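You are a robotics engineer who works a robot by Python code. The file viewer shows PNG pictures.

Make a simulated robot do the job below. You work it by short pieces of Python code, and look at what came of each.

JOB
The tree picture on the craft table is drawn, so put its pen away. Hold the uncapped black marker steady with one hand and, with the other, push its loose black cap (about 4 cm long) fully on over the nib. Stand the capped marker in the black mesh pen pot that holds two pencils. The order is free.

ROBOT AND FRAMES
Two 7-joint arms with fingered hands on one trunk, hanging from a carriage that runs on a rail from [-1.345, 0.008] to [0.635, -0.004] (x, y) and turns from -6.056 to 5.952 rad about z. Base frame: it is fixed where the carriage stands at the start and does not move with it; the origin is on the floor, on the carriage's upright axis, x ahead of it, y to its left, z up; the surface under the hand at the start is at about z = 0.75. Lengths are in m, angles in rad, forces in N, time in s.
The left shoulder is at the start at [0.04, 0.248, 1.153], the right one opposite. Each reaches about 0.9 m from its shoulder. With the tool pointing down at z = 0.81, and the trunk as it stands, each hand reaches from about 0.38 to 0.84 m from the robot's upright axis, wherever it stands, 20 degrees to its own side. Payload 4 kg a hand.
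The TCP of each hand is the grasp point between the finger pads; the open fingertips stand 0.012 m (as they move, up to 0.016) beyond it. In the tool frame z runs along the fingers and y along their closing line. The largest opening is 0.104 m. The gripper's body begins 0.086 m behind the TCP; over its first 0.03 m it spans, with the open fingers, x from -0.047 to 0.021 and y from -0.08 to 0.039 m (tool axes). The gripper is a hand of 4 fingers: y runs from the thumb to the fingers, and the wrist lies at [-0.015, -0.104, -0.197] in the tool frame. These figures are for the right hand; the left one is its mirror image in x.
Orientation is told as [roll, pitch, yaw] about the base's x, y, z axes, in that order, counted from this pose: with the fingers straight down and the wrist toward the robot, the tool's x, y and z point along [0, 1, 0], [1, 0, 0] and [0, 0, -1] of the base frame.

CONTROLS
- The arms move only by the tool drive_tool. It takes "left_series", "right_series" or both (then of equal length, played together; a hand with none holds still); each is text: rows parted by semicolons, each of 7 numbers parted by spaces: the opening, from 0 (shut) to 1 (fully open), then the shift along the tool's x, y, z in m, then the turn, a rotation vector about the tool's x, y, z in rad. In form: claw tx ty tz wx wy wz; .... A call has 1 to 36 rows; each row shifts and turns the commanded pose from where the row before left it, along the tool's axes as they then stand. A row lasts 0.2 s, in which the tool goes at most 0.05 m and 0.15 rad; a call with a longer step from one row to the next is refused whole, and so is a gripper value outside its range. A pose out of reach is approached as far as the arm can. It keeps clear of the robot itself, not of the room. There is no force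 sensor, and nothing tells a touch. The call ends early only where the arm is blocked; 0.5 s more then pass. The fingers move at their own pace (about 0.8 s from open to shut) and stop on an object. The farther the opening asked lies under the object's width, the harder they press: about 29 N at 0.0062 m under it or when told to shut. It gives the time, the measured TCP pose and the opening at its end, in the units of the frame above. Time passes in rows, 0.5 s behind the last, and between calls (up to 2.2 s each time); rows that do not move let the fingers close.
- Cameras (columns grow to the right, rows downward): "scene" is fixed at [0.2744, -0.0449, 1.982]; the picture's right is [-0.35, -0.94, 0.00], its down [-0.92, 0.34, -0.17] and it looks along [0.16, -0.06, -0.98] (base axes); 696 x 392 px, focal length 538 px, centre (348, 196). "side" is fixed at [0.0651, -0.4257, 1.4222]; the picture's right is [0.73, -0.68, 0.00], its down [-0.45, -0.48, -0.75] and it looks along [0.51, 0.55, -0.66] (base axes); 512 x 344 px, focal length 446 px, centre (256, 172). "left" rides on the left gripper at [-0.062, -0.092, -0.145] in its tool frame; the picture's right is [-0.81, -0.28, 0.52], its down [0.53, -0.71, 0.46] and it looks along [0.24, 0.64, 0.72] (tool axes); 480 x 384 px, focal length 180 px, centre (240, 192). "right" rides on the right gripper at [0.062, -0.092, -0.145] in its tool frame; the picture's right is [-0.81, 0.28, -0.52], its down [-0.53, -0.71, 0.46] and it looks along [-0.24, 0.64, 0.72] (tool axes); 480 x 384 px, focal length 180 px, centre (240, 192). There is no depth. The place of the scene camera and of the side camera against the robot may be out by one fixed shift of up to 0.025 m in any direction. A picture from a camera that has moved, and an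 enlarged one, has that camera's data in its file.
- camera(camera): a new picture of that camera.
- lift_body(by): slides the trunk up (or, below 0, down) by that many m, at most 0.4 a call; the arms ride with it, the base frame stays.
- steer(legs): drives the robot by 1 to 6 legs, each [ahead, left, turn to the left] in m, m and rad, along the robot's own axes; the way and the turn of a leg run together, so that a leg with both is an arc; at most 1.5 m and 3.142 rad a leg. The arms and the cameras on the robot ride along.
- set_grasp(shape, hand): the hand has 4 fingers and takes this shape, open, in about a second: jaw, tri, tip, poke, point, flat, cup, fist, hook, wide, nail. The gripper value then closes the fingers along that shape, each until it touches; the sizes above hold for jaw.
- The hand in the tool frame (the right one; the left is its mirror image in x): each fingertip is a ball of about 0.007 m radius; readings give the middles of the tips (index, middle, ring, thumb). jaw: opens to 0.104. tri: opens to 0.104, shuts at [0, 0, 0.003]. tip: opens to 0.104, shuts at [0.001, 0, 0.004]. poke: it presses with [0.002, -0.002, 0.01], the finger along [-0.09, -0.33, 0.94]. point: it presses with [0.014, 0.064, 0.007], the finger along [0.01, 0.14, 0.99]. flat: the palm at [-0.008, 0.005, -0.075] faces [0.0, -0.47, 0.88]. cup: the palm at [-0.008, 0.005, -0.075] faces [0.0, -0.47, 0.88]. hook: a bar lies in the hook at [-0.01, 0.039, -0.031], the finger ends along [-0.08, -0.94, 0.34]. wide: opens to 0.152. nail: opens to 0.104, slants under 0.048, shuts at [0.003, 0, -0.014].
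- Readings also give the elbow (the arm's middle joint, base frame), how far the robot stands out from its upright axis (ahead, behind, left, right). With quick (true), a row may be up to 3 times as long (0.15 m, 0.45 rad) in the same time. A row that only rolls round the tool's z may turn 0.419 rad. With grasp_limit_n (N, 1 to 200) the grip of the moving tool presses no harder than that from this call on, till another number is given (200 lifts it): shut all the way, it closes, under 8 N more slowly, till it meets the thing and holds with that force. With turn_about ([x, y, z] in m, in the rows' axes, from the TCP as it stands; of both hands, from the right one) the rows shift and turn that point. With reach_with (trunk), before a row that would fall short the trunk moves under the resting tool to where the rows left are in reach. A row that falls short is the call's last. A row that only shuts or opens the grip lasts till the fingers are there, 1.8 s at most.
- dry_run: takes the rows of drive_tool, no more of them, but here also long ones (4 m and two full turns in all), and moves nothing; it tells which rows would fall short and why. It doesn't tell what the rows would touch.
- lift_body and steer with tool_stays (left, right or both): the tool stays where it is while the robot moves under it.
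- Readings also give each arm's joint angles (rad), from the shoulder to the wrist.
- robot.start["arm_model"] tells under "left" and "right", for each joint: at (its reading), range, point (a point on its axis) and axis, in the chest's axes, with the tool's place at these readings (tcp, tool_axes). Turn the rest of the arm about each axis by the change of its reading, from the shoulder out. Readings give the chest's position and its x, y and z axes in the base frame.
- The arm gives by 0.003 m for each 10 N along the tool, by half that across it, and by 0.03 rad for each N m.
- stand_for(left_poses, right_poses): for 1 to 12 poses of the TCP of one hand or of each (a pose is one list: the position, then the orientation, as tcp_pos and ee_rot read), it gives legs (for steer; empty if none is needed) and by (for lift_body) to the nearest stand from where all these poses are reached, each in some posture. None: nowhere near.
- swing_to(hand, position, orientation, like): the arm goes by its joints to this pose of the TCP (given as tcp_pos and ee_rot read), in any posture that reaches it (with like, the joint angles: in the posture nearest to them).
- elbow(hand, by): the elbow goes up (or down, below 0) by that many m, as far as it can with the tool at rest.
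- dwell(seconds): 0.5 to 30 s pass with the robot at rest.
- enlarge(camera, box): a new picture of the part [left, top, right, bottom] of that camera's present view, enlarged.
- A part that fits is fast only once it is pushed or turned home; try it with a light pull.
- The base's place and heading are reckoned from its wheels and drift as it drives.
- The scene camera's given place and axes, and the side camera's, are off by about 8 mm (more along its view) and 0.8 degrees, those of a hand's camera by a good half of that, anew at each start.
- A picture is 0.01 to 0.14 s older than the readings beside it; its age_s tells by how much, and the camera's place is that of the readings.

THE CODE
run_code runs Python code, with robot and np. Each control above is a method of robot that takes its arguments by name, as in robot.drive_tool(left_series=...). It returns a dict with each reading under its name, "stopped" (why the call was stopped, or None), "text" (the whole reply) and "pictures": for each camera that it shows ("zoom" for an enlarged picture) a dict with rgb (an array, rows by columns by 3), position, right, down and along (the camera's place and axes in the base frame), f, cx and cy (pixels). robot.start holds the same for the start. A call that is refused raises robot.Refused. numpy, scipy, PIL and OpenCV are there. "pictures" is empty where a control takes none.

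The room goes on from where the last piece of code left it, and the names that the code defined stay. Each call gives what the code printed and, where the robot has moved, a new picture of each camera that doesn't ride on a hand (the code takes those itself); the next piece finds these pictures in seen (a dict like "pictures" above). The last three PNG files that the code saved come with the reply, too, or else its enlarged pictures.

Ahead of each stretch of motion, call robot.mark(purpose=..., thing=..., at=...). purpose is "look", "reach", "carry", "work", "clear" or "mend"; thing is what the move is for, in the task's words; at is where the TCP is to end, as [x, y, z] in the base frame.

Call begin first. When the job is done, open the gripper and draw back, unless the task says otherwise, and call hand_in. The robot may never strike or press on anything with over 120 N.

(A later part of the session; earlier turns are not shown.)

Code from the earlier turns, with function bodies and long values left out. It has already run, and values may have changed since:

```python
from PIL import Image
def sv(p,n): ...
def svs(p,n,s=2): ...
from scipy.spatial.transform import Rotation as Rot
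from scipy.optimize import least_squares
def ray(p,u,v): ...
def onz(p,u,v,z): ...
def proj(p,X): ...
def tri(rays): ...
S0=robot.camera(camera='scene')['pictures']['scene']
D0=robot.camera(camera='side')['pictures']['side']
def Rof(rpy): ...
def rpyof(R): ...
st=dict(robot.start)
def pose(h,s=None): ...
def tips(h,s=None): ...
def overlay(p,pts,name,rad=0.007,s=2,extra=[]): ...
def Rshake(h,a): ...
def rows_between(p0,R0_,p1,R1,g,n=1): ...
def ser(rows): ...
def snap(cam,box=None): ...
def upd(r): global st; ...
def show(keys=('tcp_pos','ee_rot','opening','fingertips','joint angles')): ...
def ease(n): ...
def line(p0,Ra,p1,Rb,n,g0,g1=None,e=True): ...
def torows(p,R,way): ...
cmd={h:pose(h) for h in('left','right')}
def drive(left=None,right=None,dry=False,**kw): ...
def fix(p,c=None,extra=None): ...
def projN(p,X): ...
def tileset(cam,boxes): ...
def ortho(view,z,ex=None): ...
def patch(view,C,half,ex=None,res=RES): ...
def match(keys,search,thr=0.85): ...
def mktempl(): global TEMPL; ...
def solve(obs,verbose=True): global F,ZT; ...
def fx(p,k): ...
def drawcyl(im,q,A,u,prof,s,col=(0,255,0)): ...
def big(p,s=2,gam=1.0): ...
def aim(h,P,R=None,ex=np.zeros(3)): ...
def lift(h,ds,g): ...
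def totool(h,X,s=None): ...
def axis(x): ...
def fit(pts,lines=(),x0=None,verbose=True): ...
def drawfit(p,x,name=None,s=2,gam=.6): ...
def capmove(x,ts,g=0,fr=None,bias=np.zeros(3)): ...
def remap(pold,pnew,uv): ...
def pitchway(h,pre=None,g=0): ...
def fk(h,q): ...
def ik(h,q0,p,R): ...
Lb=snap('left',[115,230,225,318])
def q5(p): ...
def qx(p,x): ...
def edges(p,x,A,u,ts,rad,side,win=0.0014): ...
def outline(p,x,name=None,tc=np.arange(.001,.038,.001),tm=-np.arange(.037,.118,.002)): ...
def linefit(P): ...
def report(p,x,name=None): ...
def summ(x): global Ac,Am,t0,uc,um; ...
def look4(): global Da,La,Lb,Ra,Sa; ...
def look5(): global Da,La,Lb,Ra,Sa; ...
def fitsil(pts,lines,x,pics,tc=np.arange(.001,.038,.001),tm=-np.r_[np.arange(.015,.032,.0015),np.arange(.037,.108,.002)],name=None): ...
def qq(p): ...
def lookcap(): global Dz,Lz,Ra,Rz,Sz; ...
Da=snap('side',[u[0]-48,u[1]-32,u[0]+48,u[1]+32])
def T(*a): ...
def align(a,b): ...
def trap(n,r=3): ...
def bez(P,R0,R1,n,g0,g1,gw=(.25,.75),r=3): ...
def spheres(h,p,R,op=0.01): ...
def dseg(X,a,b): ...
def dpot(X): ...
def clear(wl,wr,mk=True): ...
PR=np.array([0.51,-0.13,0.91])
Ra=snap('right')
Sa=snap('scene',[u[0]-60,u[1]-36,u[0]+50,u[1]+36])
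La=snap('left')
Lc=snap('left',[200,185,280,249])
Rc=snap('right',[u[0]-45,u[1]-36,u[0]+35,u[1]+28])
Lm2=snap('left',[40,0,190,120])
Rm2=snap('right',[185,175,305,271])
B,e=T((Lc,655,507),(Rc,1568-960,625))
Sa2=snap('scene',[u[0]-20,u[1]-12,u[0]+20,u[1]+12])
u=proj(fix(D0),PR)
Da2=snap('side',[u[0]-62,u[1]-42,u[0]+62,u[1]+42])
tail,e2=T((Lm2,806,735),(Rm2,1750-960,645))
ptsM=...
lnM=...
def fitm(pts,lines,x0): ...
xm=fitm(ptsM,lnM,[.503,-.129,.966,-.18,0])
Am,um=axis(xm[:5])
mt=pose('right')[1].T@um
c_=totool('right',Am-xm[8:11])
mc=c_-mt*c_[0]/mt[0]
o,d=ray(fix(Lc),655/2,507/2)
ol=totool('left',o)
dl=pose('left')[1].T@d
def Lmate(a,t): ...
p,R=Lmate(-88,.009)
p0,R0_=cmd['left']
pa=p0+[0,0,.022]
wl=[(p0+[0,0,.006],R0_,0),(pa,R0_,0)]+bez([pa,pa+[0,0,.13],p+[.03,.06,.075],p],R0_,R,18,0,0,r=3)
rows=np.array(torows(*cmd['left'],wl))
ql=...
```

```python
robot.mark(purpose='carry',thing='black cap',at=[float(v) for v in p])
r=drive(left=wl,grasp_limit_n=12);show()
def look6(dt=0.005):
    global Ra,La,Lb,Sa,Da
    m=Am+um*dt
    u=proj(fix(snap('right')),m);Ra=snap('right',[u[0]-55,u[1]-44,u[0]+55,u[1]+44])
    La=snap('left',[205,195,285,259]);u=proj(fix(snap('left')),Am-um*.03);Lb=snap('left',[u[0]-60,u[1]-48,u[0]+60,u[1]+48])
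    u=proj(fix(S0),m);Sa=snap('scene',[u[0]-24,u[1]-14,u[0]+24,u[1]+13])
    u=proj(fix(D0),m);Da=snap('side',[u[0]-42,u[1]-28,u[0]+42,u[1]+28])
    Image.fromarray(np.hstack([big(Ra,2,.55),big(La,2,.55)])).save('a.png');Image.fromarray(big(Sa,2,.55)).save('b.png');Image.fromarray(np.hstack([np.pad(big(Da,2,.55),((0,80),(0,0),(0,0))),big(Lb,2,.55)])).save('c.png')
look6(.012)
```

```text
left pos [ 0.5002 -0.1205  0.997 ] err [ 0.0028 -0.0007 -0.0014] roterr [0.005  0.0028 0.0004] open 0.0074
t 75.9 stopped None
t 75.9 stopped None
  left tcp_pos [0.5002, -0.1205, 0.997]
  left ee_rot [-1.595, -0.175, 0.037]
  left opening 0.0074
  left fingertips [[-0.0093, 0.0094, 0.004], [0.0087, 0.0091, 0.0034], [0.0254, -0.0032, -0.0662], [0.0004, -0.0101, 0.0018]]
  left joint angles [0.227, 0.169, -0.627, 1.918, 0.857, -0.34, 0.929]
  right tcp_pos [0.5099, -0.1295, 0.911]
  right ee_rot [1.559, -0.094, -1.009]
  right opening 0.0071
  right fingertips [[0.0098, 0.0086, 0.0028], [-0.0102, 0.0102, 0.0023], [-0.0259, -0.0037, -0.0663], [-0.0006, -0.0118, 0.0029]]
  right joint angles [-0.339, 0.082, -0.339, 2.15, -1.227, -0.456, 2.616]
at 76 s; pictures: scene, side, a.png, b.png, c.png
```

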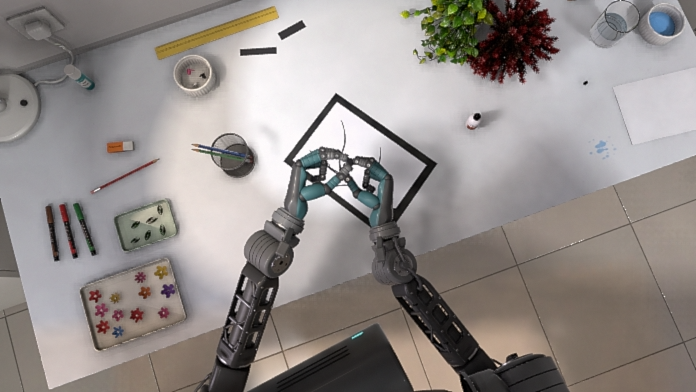

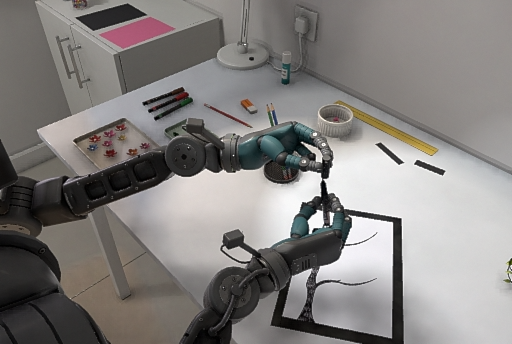

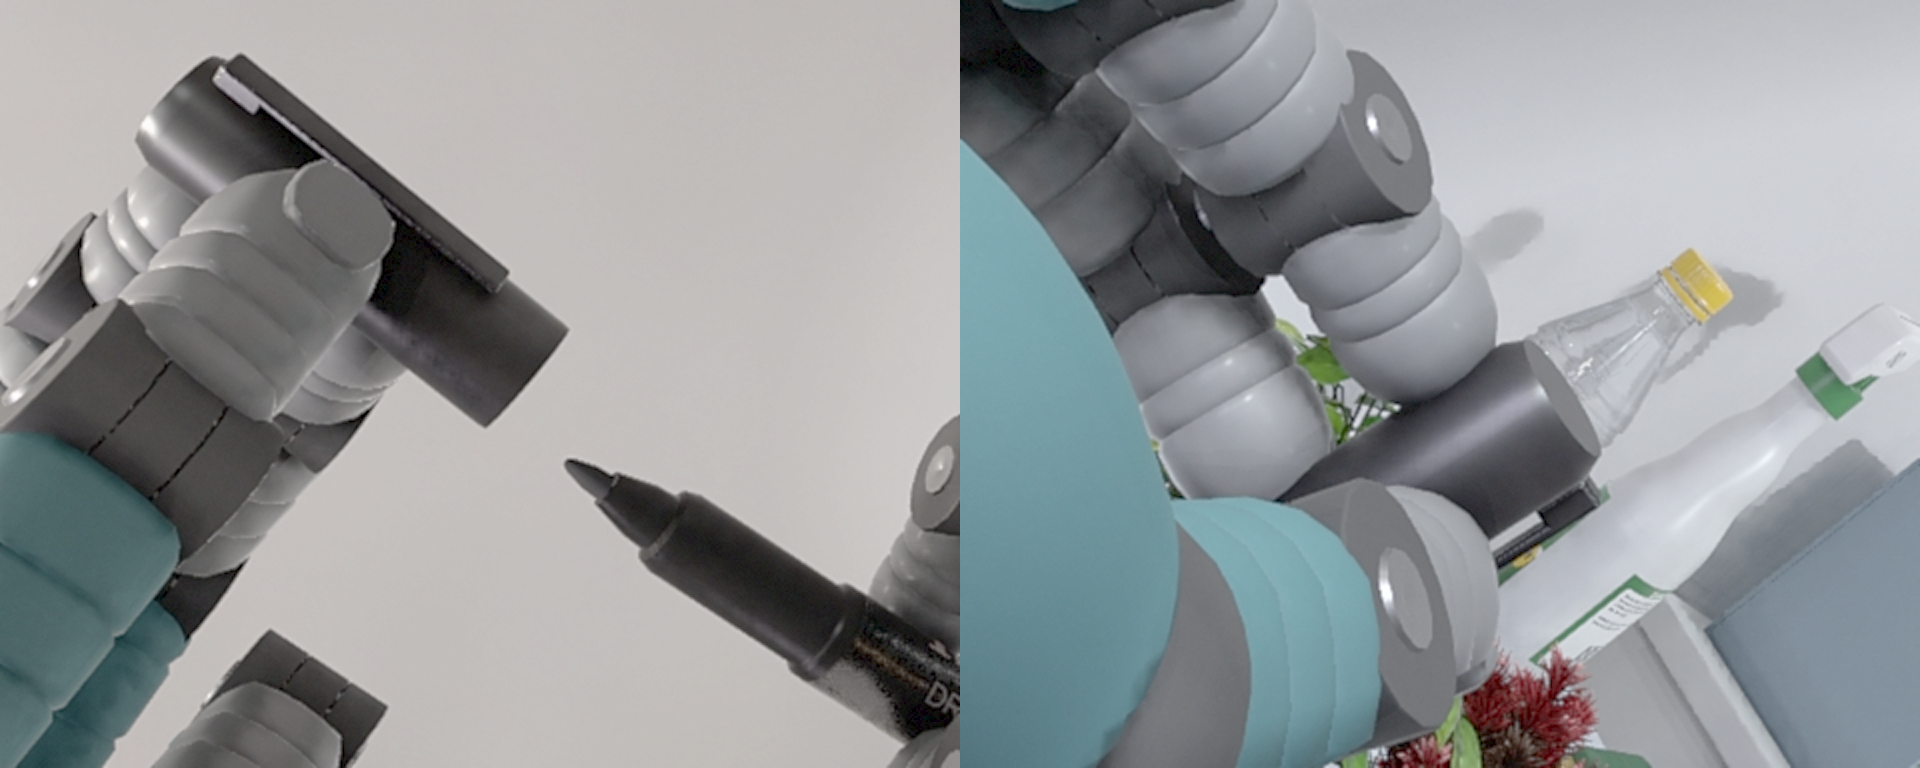

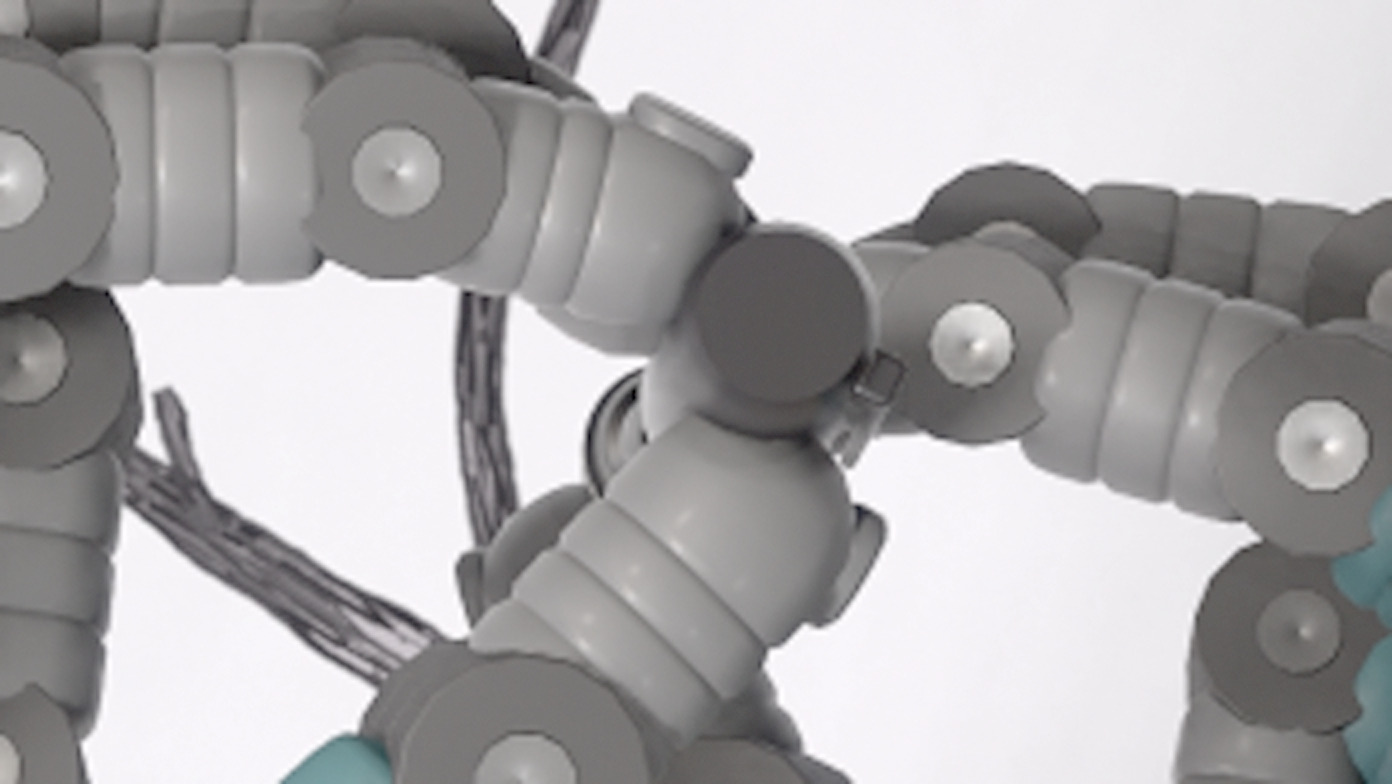

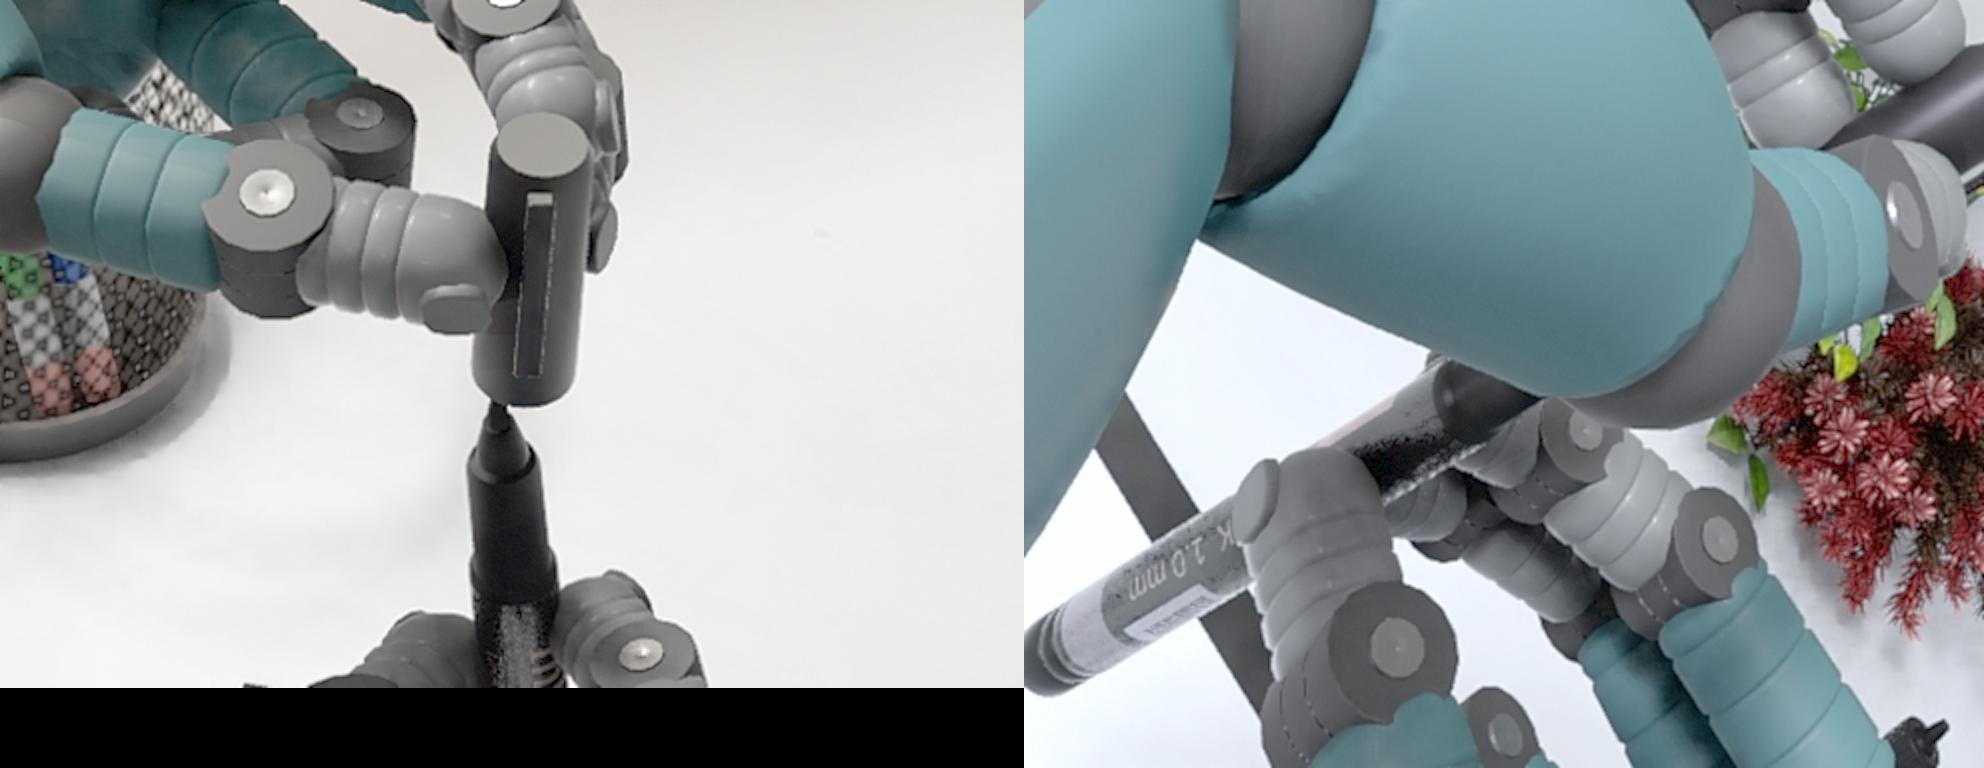

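```python
pts=[(Ra,'c',0,(527.5,379),.00015),(Ra,'c',.0405,(178,97),.0005),(Ra,'m',0,(567,462),.00015),(Ra,'m',-.0128,(667,526),.0004),(Ra,'m',-.0338,(828,630),.0005),
 (Da,'c',.041,(541,146),.00015),(Da,'c',0,(524.5,368),.0003),(Da,'m',-.0128,(504,461),.0003),(Da,'m',-.0338,(513,574),.0006),
 (Sa,'c',.041,(783,316),.0001),(Sa,'m',-.034,(665,447),.0004),(La,'c',.041,(603,398),.0003)]
lines=[(Da,'m',(521,680),.0003),(Lb,'m',(130,600),.0003),(Lb,'m',(440,405),.0004)]
x=fit(pts,lines,np.r_[Am+um*.008,-.18,0,xm[:5]]);summ(x)
Rb=snap('right',[185,175,305,271]);u=proj(fix(D0),PR);Db=snap('side',[u[0]-62,u[1]-42,u[0]+62,u[1]+42])
x=fitsil(pts,lines,x,[Ra,Da,La,Lb,Db],name=['a.png','b.png']);summ(x)
Image.fromarray(drawfit(Sa,x)).save('c.png')
```

```text
cap [ 0.502  -0.1286  0.9737 -0.1289 -0.0369] marker [ 0.503  -0.1243  0.9655 -0.1768  0.0563]
res [-0.3 -0.1  0.6  0.7  0.2 -0.2  0.5  0.5 -1.  -0.2  0.1 -0.1  0.1  0.3 -0.3  0.6 -0.2 -1.4 -0.   0.1  0.1 -0.2  0.1  0.1 -0.1 -0.4  0.5 -0.5 -0.3  0.1  1.1
  0.6  0.2 -0.  -0.1 -0.2 -0.6 -0.2 -0.1]
cap-marker [-0.0011 -0.0043  0.0082  0.0478 -0.0932] +- [0.0005 0.0002 0.0002 0.0122 0.0109]
depth 0.008044137404265949 offset [ 0.0003 -0.0048  0.0003] uc [-0.1278 -0.0366  0.9911] um [-0.1738  0.0554  0.9832] 5.911592606069957
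cap in left tool [ 0.0236 -0.0019  0.0071] [-0.0173 -0.      0.0094]
marker in right tool -0.035 [ 0.02   -0.0014 -0.0011]
marker in right tool -0.08 [-0.0246  0.0007  0.0047]
201 edge points; rms 0.38 radii [0.0003 0.0002 0.0004] +- [0.0002 0.0001 0.0003 0.009  0.0066]
depth 0.00782458341813981 offset [ 0.0001 -0.0049  0.0003] uc [-0.089  -0.0175  0.9959] um [-0.1845  0.056   0.9812] 6.959499122779438
cap in left tool [ 0.0236 -0.0032  0.0077] [-0.0172  0.0003  0.0092]
marker in right tool -0.035 [ 0.0203 -0.0026 -0.0027]
marker in right tool -0.08 [-0.0242 -0.0002  0.0035]
at 76 s; pictures: a.png, b.png, c.png
```

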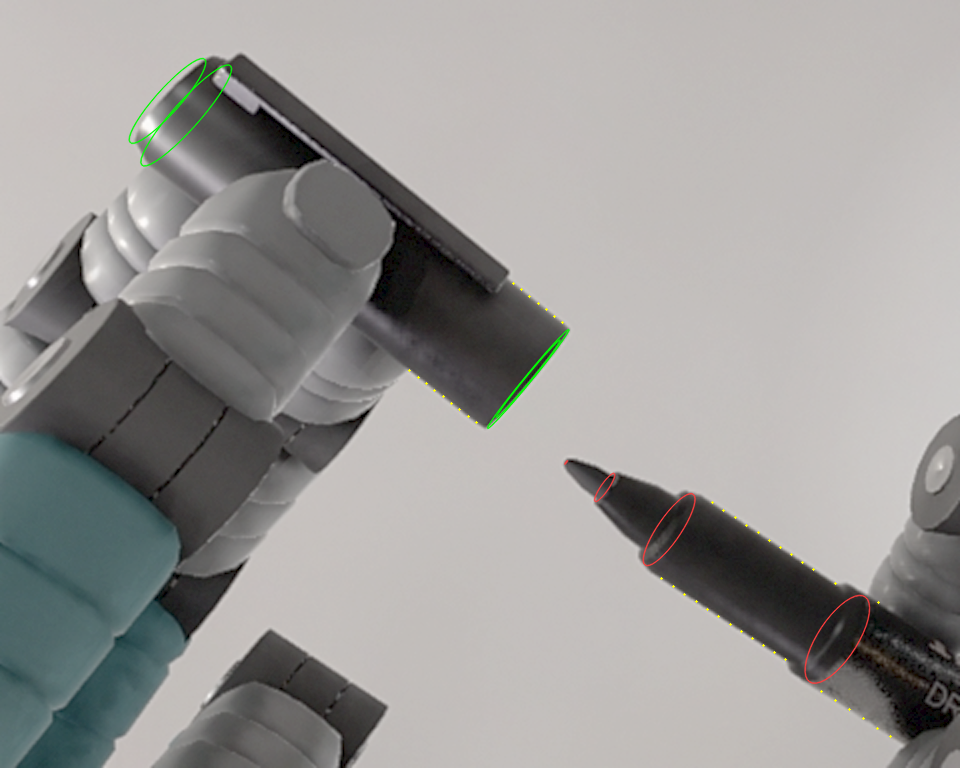

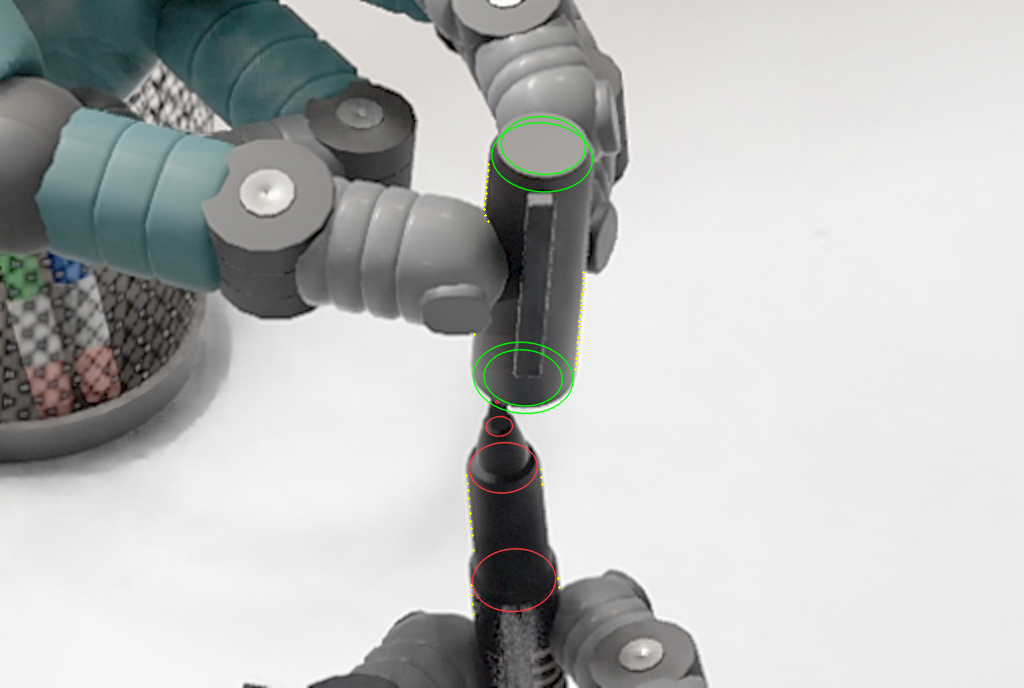

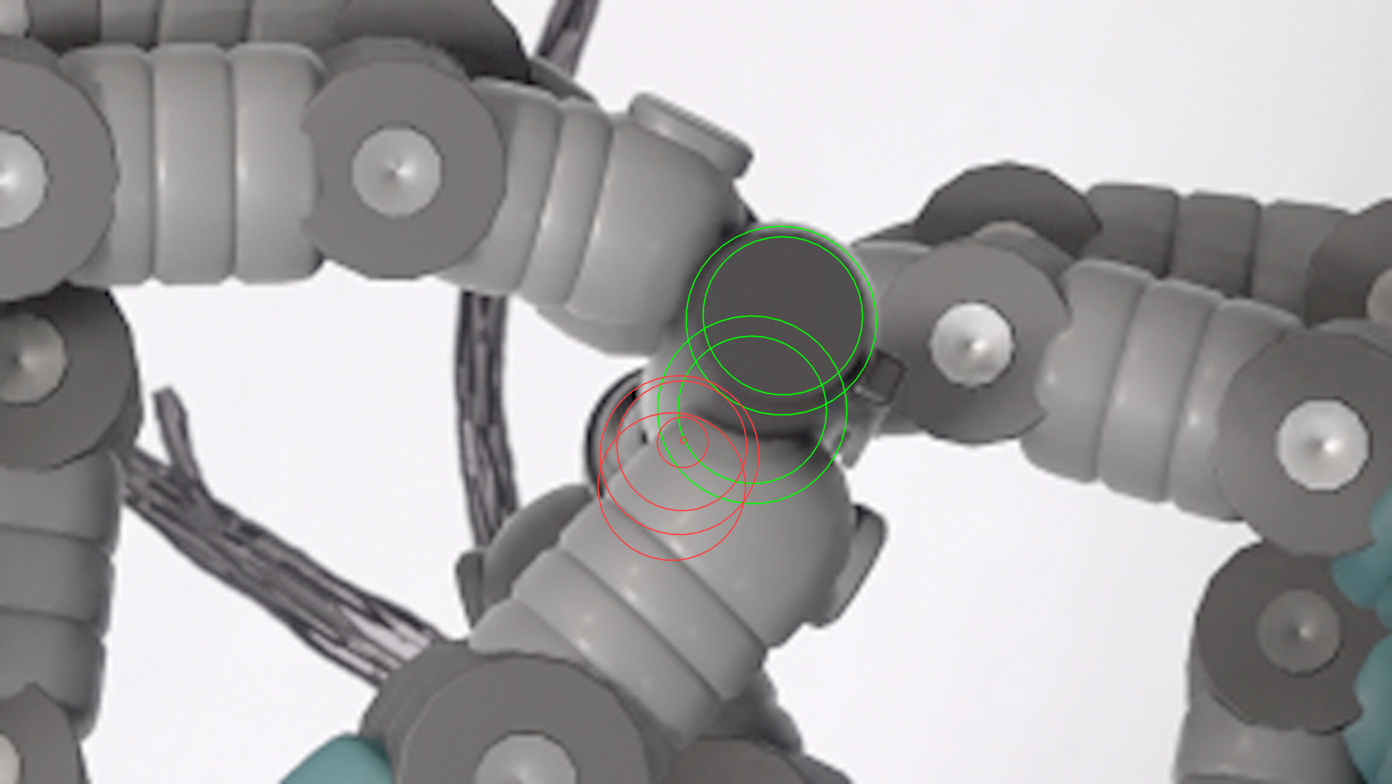

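```python
CAMS=['left','right','side','scene']
G0=dict(L=.0408,rc=.0063,rt=.0054,rn=.0046,rb=.0056,tn=-.0128,tc=-.0345,tt=-.1195);GS=dict(L=.0003,rc=.00015,rt=.0002,rn=.0002,rb=.00015,tn=.0005,tc=.0007,tt=.001);GK=list(G0)
def gv(g,k): return g[k] if isinstance(k,str) else k
def fit2(obs,x0,verbose=True,shs=.0015):
    # obs: ('p',pic,o,t,uv,s) point on axis; ('a',pic,o,t,r,[uv..],s) on circle; ('s',pic,o,r,[uv..],s) on silhouette ; ('l',pic,o,uv,s)
    FX={}
    for ob in obs:
        if id(ob[1]) not in FX: FX[id(ob[1])]=fix(ob[1])
    def res(x):
        g=dict(zip(GK,x[22:]));r=[]
        for ob in obs:
            k,p,o=ob[:3];A,u=axis(x[:5] if o=='c' else x[5:10]);i=CAMS.index(p['cam']);q=dict(FX[id(p)]);q['position']=q['position']+x[10+3*i:13+3*i];s=ob[-1]
            if k=='p':
                X=A+u*gv(g,ob[3]);O_,d=ray(q,ob[4][0]/2,ob[4][1]/2);e1=np.cross(d,q['down']);e1/=np.linalg.norm(e1);e2=np.cross(d,e1);r+=[(X-O_)@e1/s,(X-O_)@e2/s]
            elif k=='l':
                O_,d=ray(q,ob[3][0]/2,ob[3][1]/2);n=np.cross(d,u);r.append((O_-A)@n/np.linalg.norm(n)/s)
            elif k=='s':
                for uv in ob[4]:
                    O_,d=ray(q,uv[0]/2,uv[1]/2);n=np.cross(d,u);r.append((abs((O_-A)@n/np.linalg.norm(n))-gv(g,ob[3]))/s)
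            elif k=='a':
                a=np.cross(u,[1,0,0]);a/=np.linalg.norm(a);b=np.cross(u,a);C=A+u*gv(g,ob[3]);rr=gv(g,ob[4])
                for uv in ob[5]:
                    O_,d=ray(q,uv[0]/2,uv[1]/2);w=np.linspace(0,2*np.pi,721)[:-1];P=C+rr*(np.outer(np.cos(w),a)+np.outer(np.sin(w),b))-O_
                    D=np.cross(P,d);j=np.argmin((D**2).sum(1));tg=-np.sin(w[j])*a+np.cos(w[j])*b;n=np.cross(d,tg);n/=np.linalg.norm(n)
                    if n@(P[j]+O_-C)<0:n=-n
                    r.append(P[j]@n/s)
        return np.r_[r,x[10:22]/shs,[(g[k]-G0[k])/GS[k] for k in GK]]
    s=least_squares(res,np.r_[x0[:22],[G0[k] for k in GK]],x_scale=1e-3,diff_step=None);x=s.x
    cov=np.linalg.inv(s.jac.T@s.jac);J=np.zeros((5,len(x)));J[:,:5]=np.eye(5);J[:,5:10]=-np.eye(5)
    if verbose: print('res',s.fun.round(1));print({k:round(float(v),5) for k,v in zip(GK,x[22:])});print('+-',np.sqrt(np.diag(J@cov@J.T)).round(5))
    return x
def draw2(p,x,gam=.55):
    g=dict(zip(GK,x[22:]));q=qx(p,x);im=big(p,2,gam)
    drawcyl(im,q,*axis(x[:5]),[(0,g['rc']),(g['L'],g['rt'])],2)
    drawcyl(im,q,*axis(x[5:10]),[(0,.0002),(g['tn'],g['rn']),(g['tc'],g['rb']),(g['tt'],g['rb'])],2,(255,60,60));return im
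obs=[('p',Ra,'c',0,(527.5,379),.00012),('s',Ra,'c','rc',[(569,330),(486,428),(520,290),(400,364),(145,153)],.00012),('p',Ra,'c','L',(178,96),.0006),
 ('p',Ra,'m',0,(567,462),.00015),('p',Ra,'m','tn',(668,528),.0003),('s',Ra,'m','rn',[(712,503),(835,586),(661,577),(785,659)],.00012),('s',Ra,'m','rb',[(870,599),(822,692),(890,738)],.0002),
 ('p',Da,'c','L',(541,146),.00015),('s',Da,'c','rc',[(488,170),(592,165),(473,360),(578,365),(584,272)],.00015),('a',Da,'c',0,'rc',[(525,406),(500,402),(555,401)],.00015),
 ('a',Da,'m','tn','rn',[(468,465),(541,462)],.0002),('p',Da,'m','tn',(504,462),.0004),('s',Da,'m','rn',[(467,480),(542,485),(473,548),(548,545)],.00015),('s',Da,'m','rb',[(471,580),(558,580),(477,650),(565,680)],.0002),
 ('p',Sa,'c','L',(783,316),.00008),('a',Sa,'c','L','rt',[(698,316),(868,316),(783,233),(783,400)],.0001),('a',Sa,'c',0,'rc',[(641,385),(645,425),(648,358)],.00015),
 ('a',Sa,'m','tc','rb',[(586,452),(598,406),(635,371),(595,494)],.00015),('p',La,'c','L',(603,398),.0003),('s',La,'c','rc',[(505,345),(340,480),(540,535)],.0003),
 ('l',Lb,'m',(130,600),.0003),('l',Lb,'m',(440,405),.0004)]
x=fit2(obs,x);summ(x)
Image.fromarray(np.hstack([draw2(Ra,x),draw2(La,x)])).save('a.png');Image.fromarray(draw2(Sa,x)).save('b.png');Image.fromarray(np.hstack([draw2(Da,x),draw2(Db,x)])).save('c.png')
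```

```text
res [-0.1  0.1  0.5  0.2  0.2  2.4 -4.3 -0.2 -0.4 -0.1  0.1 -0.1 -0.1 -0.4 -0.6 -1.   1.  -0.1  0.3  1.6 -1.4 -0.  -0.1 -1.8  0.8  2.1 -0.2  0.7 -0.4 -0.5  0.9
 -0.3  0.2  0.1  0.8 -0.4  0.9  0.9 -0.6  1.  -0.4  0.8 -0.5 -0.3 -0.7 -0.   0.4  0.3  0.2  0.3 -0.   1.3  1.2 -0.5 -0.7  0.1  0.2  4.4 -2.3  0.7  0.5  0.7
 -0.2 -0.9 -0.1  1.   0.8  0.3 -0.1  0.2 -0.3 -0.7 -0.1  0.  -0.1  0.6  0.   0.9  0.7  0.  -0.1  0. ]
{'L': 0.04078, 'rc': 0.00639, 'rt': 0.00541, 'rn': 0.00479, 'rb': 0.0057, 'tn': -0.01278, 'tc': -0.03455, 'tt': -0.1195}
+- [0.0002 0.0001 0.0002 0.0057 0.0037]
depth 0.00802123163209938 offset [ 0.0001 -0.0048  0.0003] uc [-0.1177 -0.037   0.9924] um [-0.1756  0.0532  0.983 ] 6.16734474734095
cap in left tool [ 0.0231 -0.0027  0.006 ] [-0.0178 -0.0005  0.0084]
marker in right tool -0.035 [ 0.02   -0.0015 -0.001 ]
marker in right tool -0.08 [-0.0245  0.0006  0.0049]
at 76 s; pictures: a.png, b.png
```

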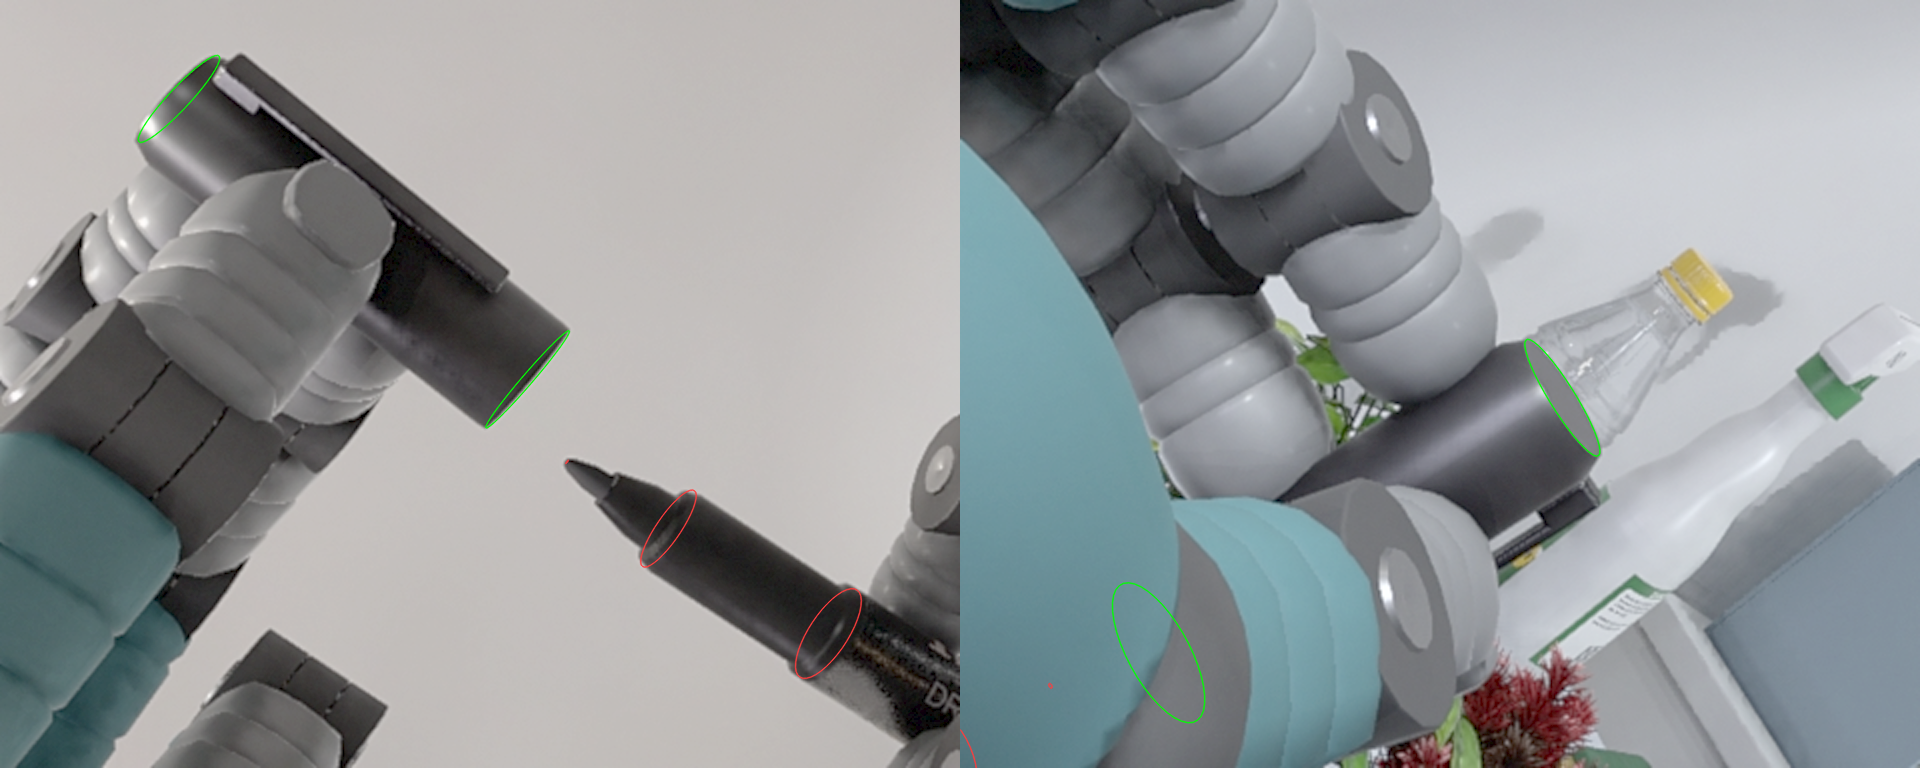

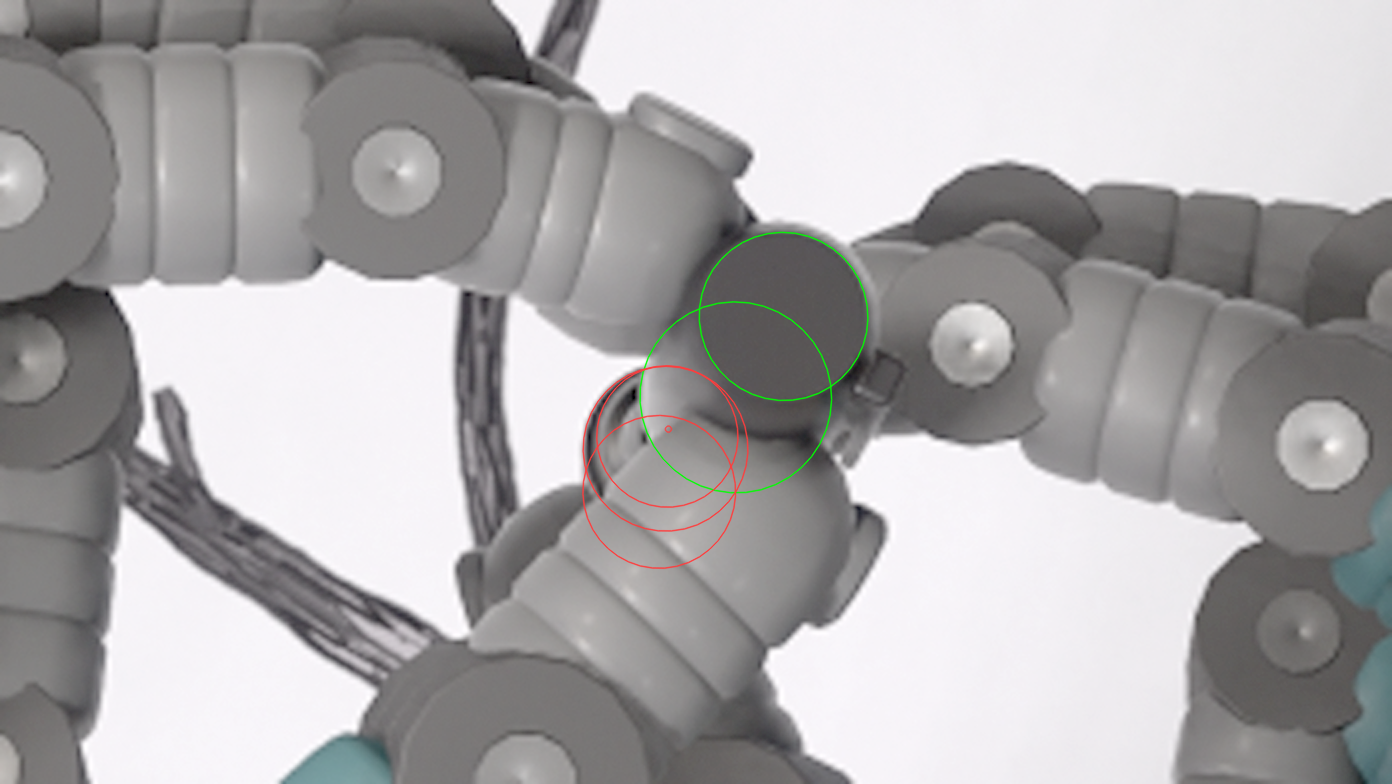

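```python
way=capmove(x,[.0055,.001,-.005,-.0095],fr=[.5,1,1,1])
robot.mark(purpose='work',thing='black cap onto the marker',at=[float(v) for v in way[-1][0]])
r=drive(left=way);show()
def look6(dt):
    global Ra,La,Lb,Sa,Da
    m=Am+um*dt
    u=proj(fix(snap('right')),m);Ra=snap('right',[u[0]-50,u[1]-40,u[0]+50,u[1]+40])
    La=snap('left',[205,195,285,259]);u=proj(fix(snap('left')),Am-um*.075);Lb=snap('left',[u[0]-60,u[1]-48,u[0]+60,u[1]+48])
    u=proj(fix(S0),m);Sa=snap('scene',[u[0]-24,u[1]-14,u[0]+24,u[1]+13])
    u=proj(fix(D0),m);Da=snap('side',[u[0]-39,u[1]-26,u[0]+39,u[1]+26])
    Image.fromarray(np.hstack([big(Ra,2,.55),big(La,2,.55)])).save('a.png');Image.fromarray(big(Sa,2,.55)).save('b.png');Image.fromarray(np.hstack([np.pad(big(Da,2,.55),((0,80),(0,0),(0,0))),big(Lb,2,.55)])).save('c.png')
look6(-.004)
```

```text
left pos [ 0.5002 -0.1134  0.9775] err [ 0.0011  0.0005 -0.0026] roterr [0.0044 0.0017 0.0003] open 0.0074
t 77.2 stopped None
t 77.2 stopped None
  left tcp_pos [0.5002, -0.1134, 0.9775]
  left ee_rot [-1.689, -0.231, 0.043]
  left opening 0.0074
  left fingertips [[-0.0093, 0.0094, 0.004], [0.0087, 0.0091, 0.0034], [0.0254, -0.0032, -0.0662], [0.0004, -0.0101, 0.0018]]
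  left joint angles [0.407, 0.394, -0.895, 1.824, 1.136, 0.054, 0.878]
  right tcp_pos [0.5102, -0.1289, 0.911]
  right ee_rot [1.561, -0.094, -1.011]
  right opening 0.0065
  right fingertips [[0.0092, 0.0097, 0.0034], [-0.0087, 0.0098, 0.0029], [-0.0259, -0.0037, -0.0663], [0.0001, -0.0127, 0.0026]]
  right joint angles [-0.339, 0.08, -0.339, 2.15, -1.227, -0.456, 2.616]
at 77 s; pictures: scene, side, a.png, b.png, c.png
```

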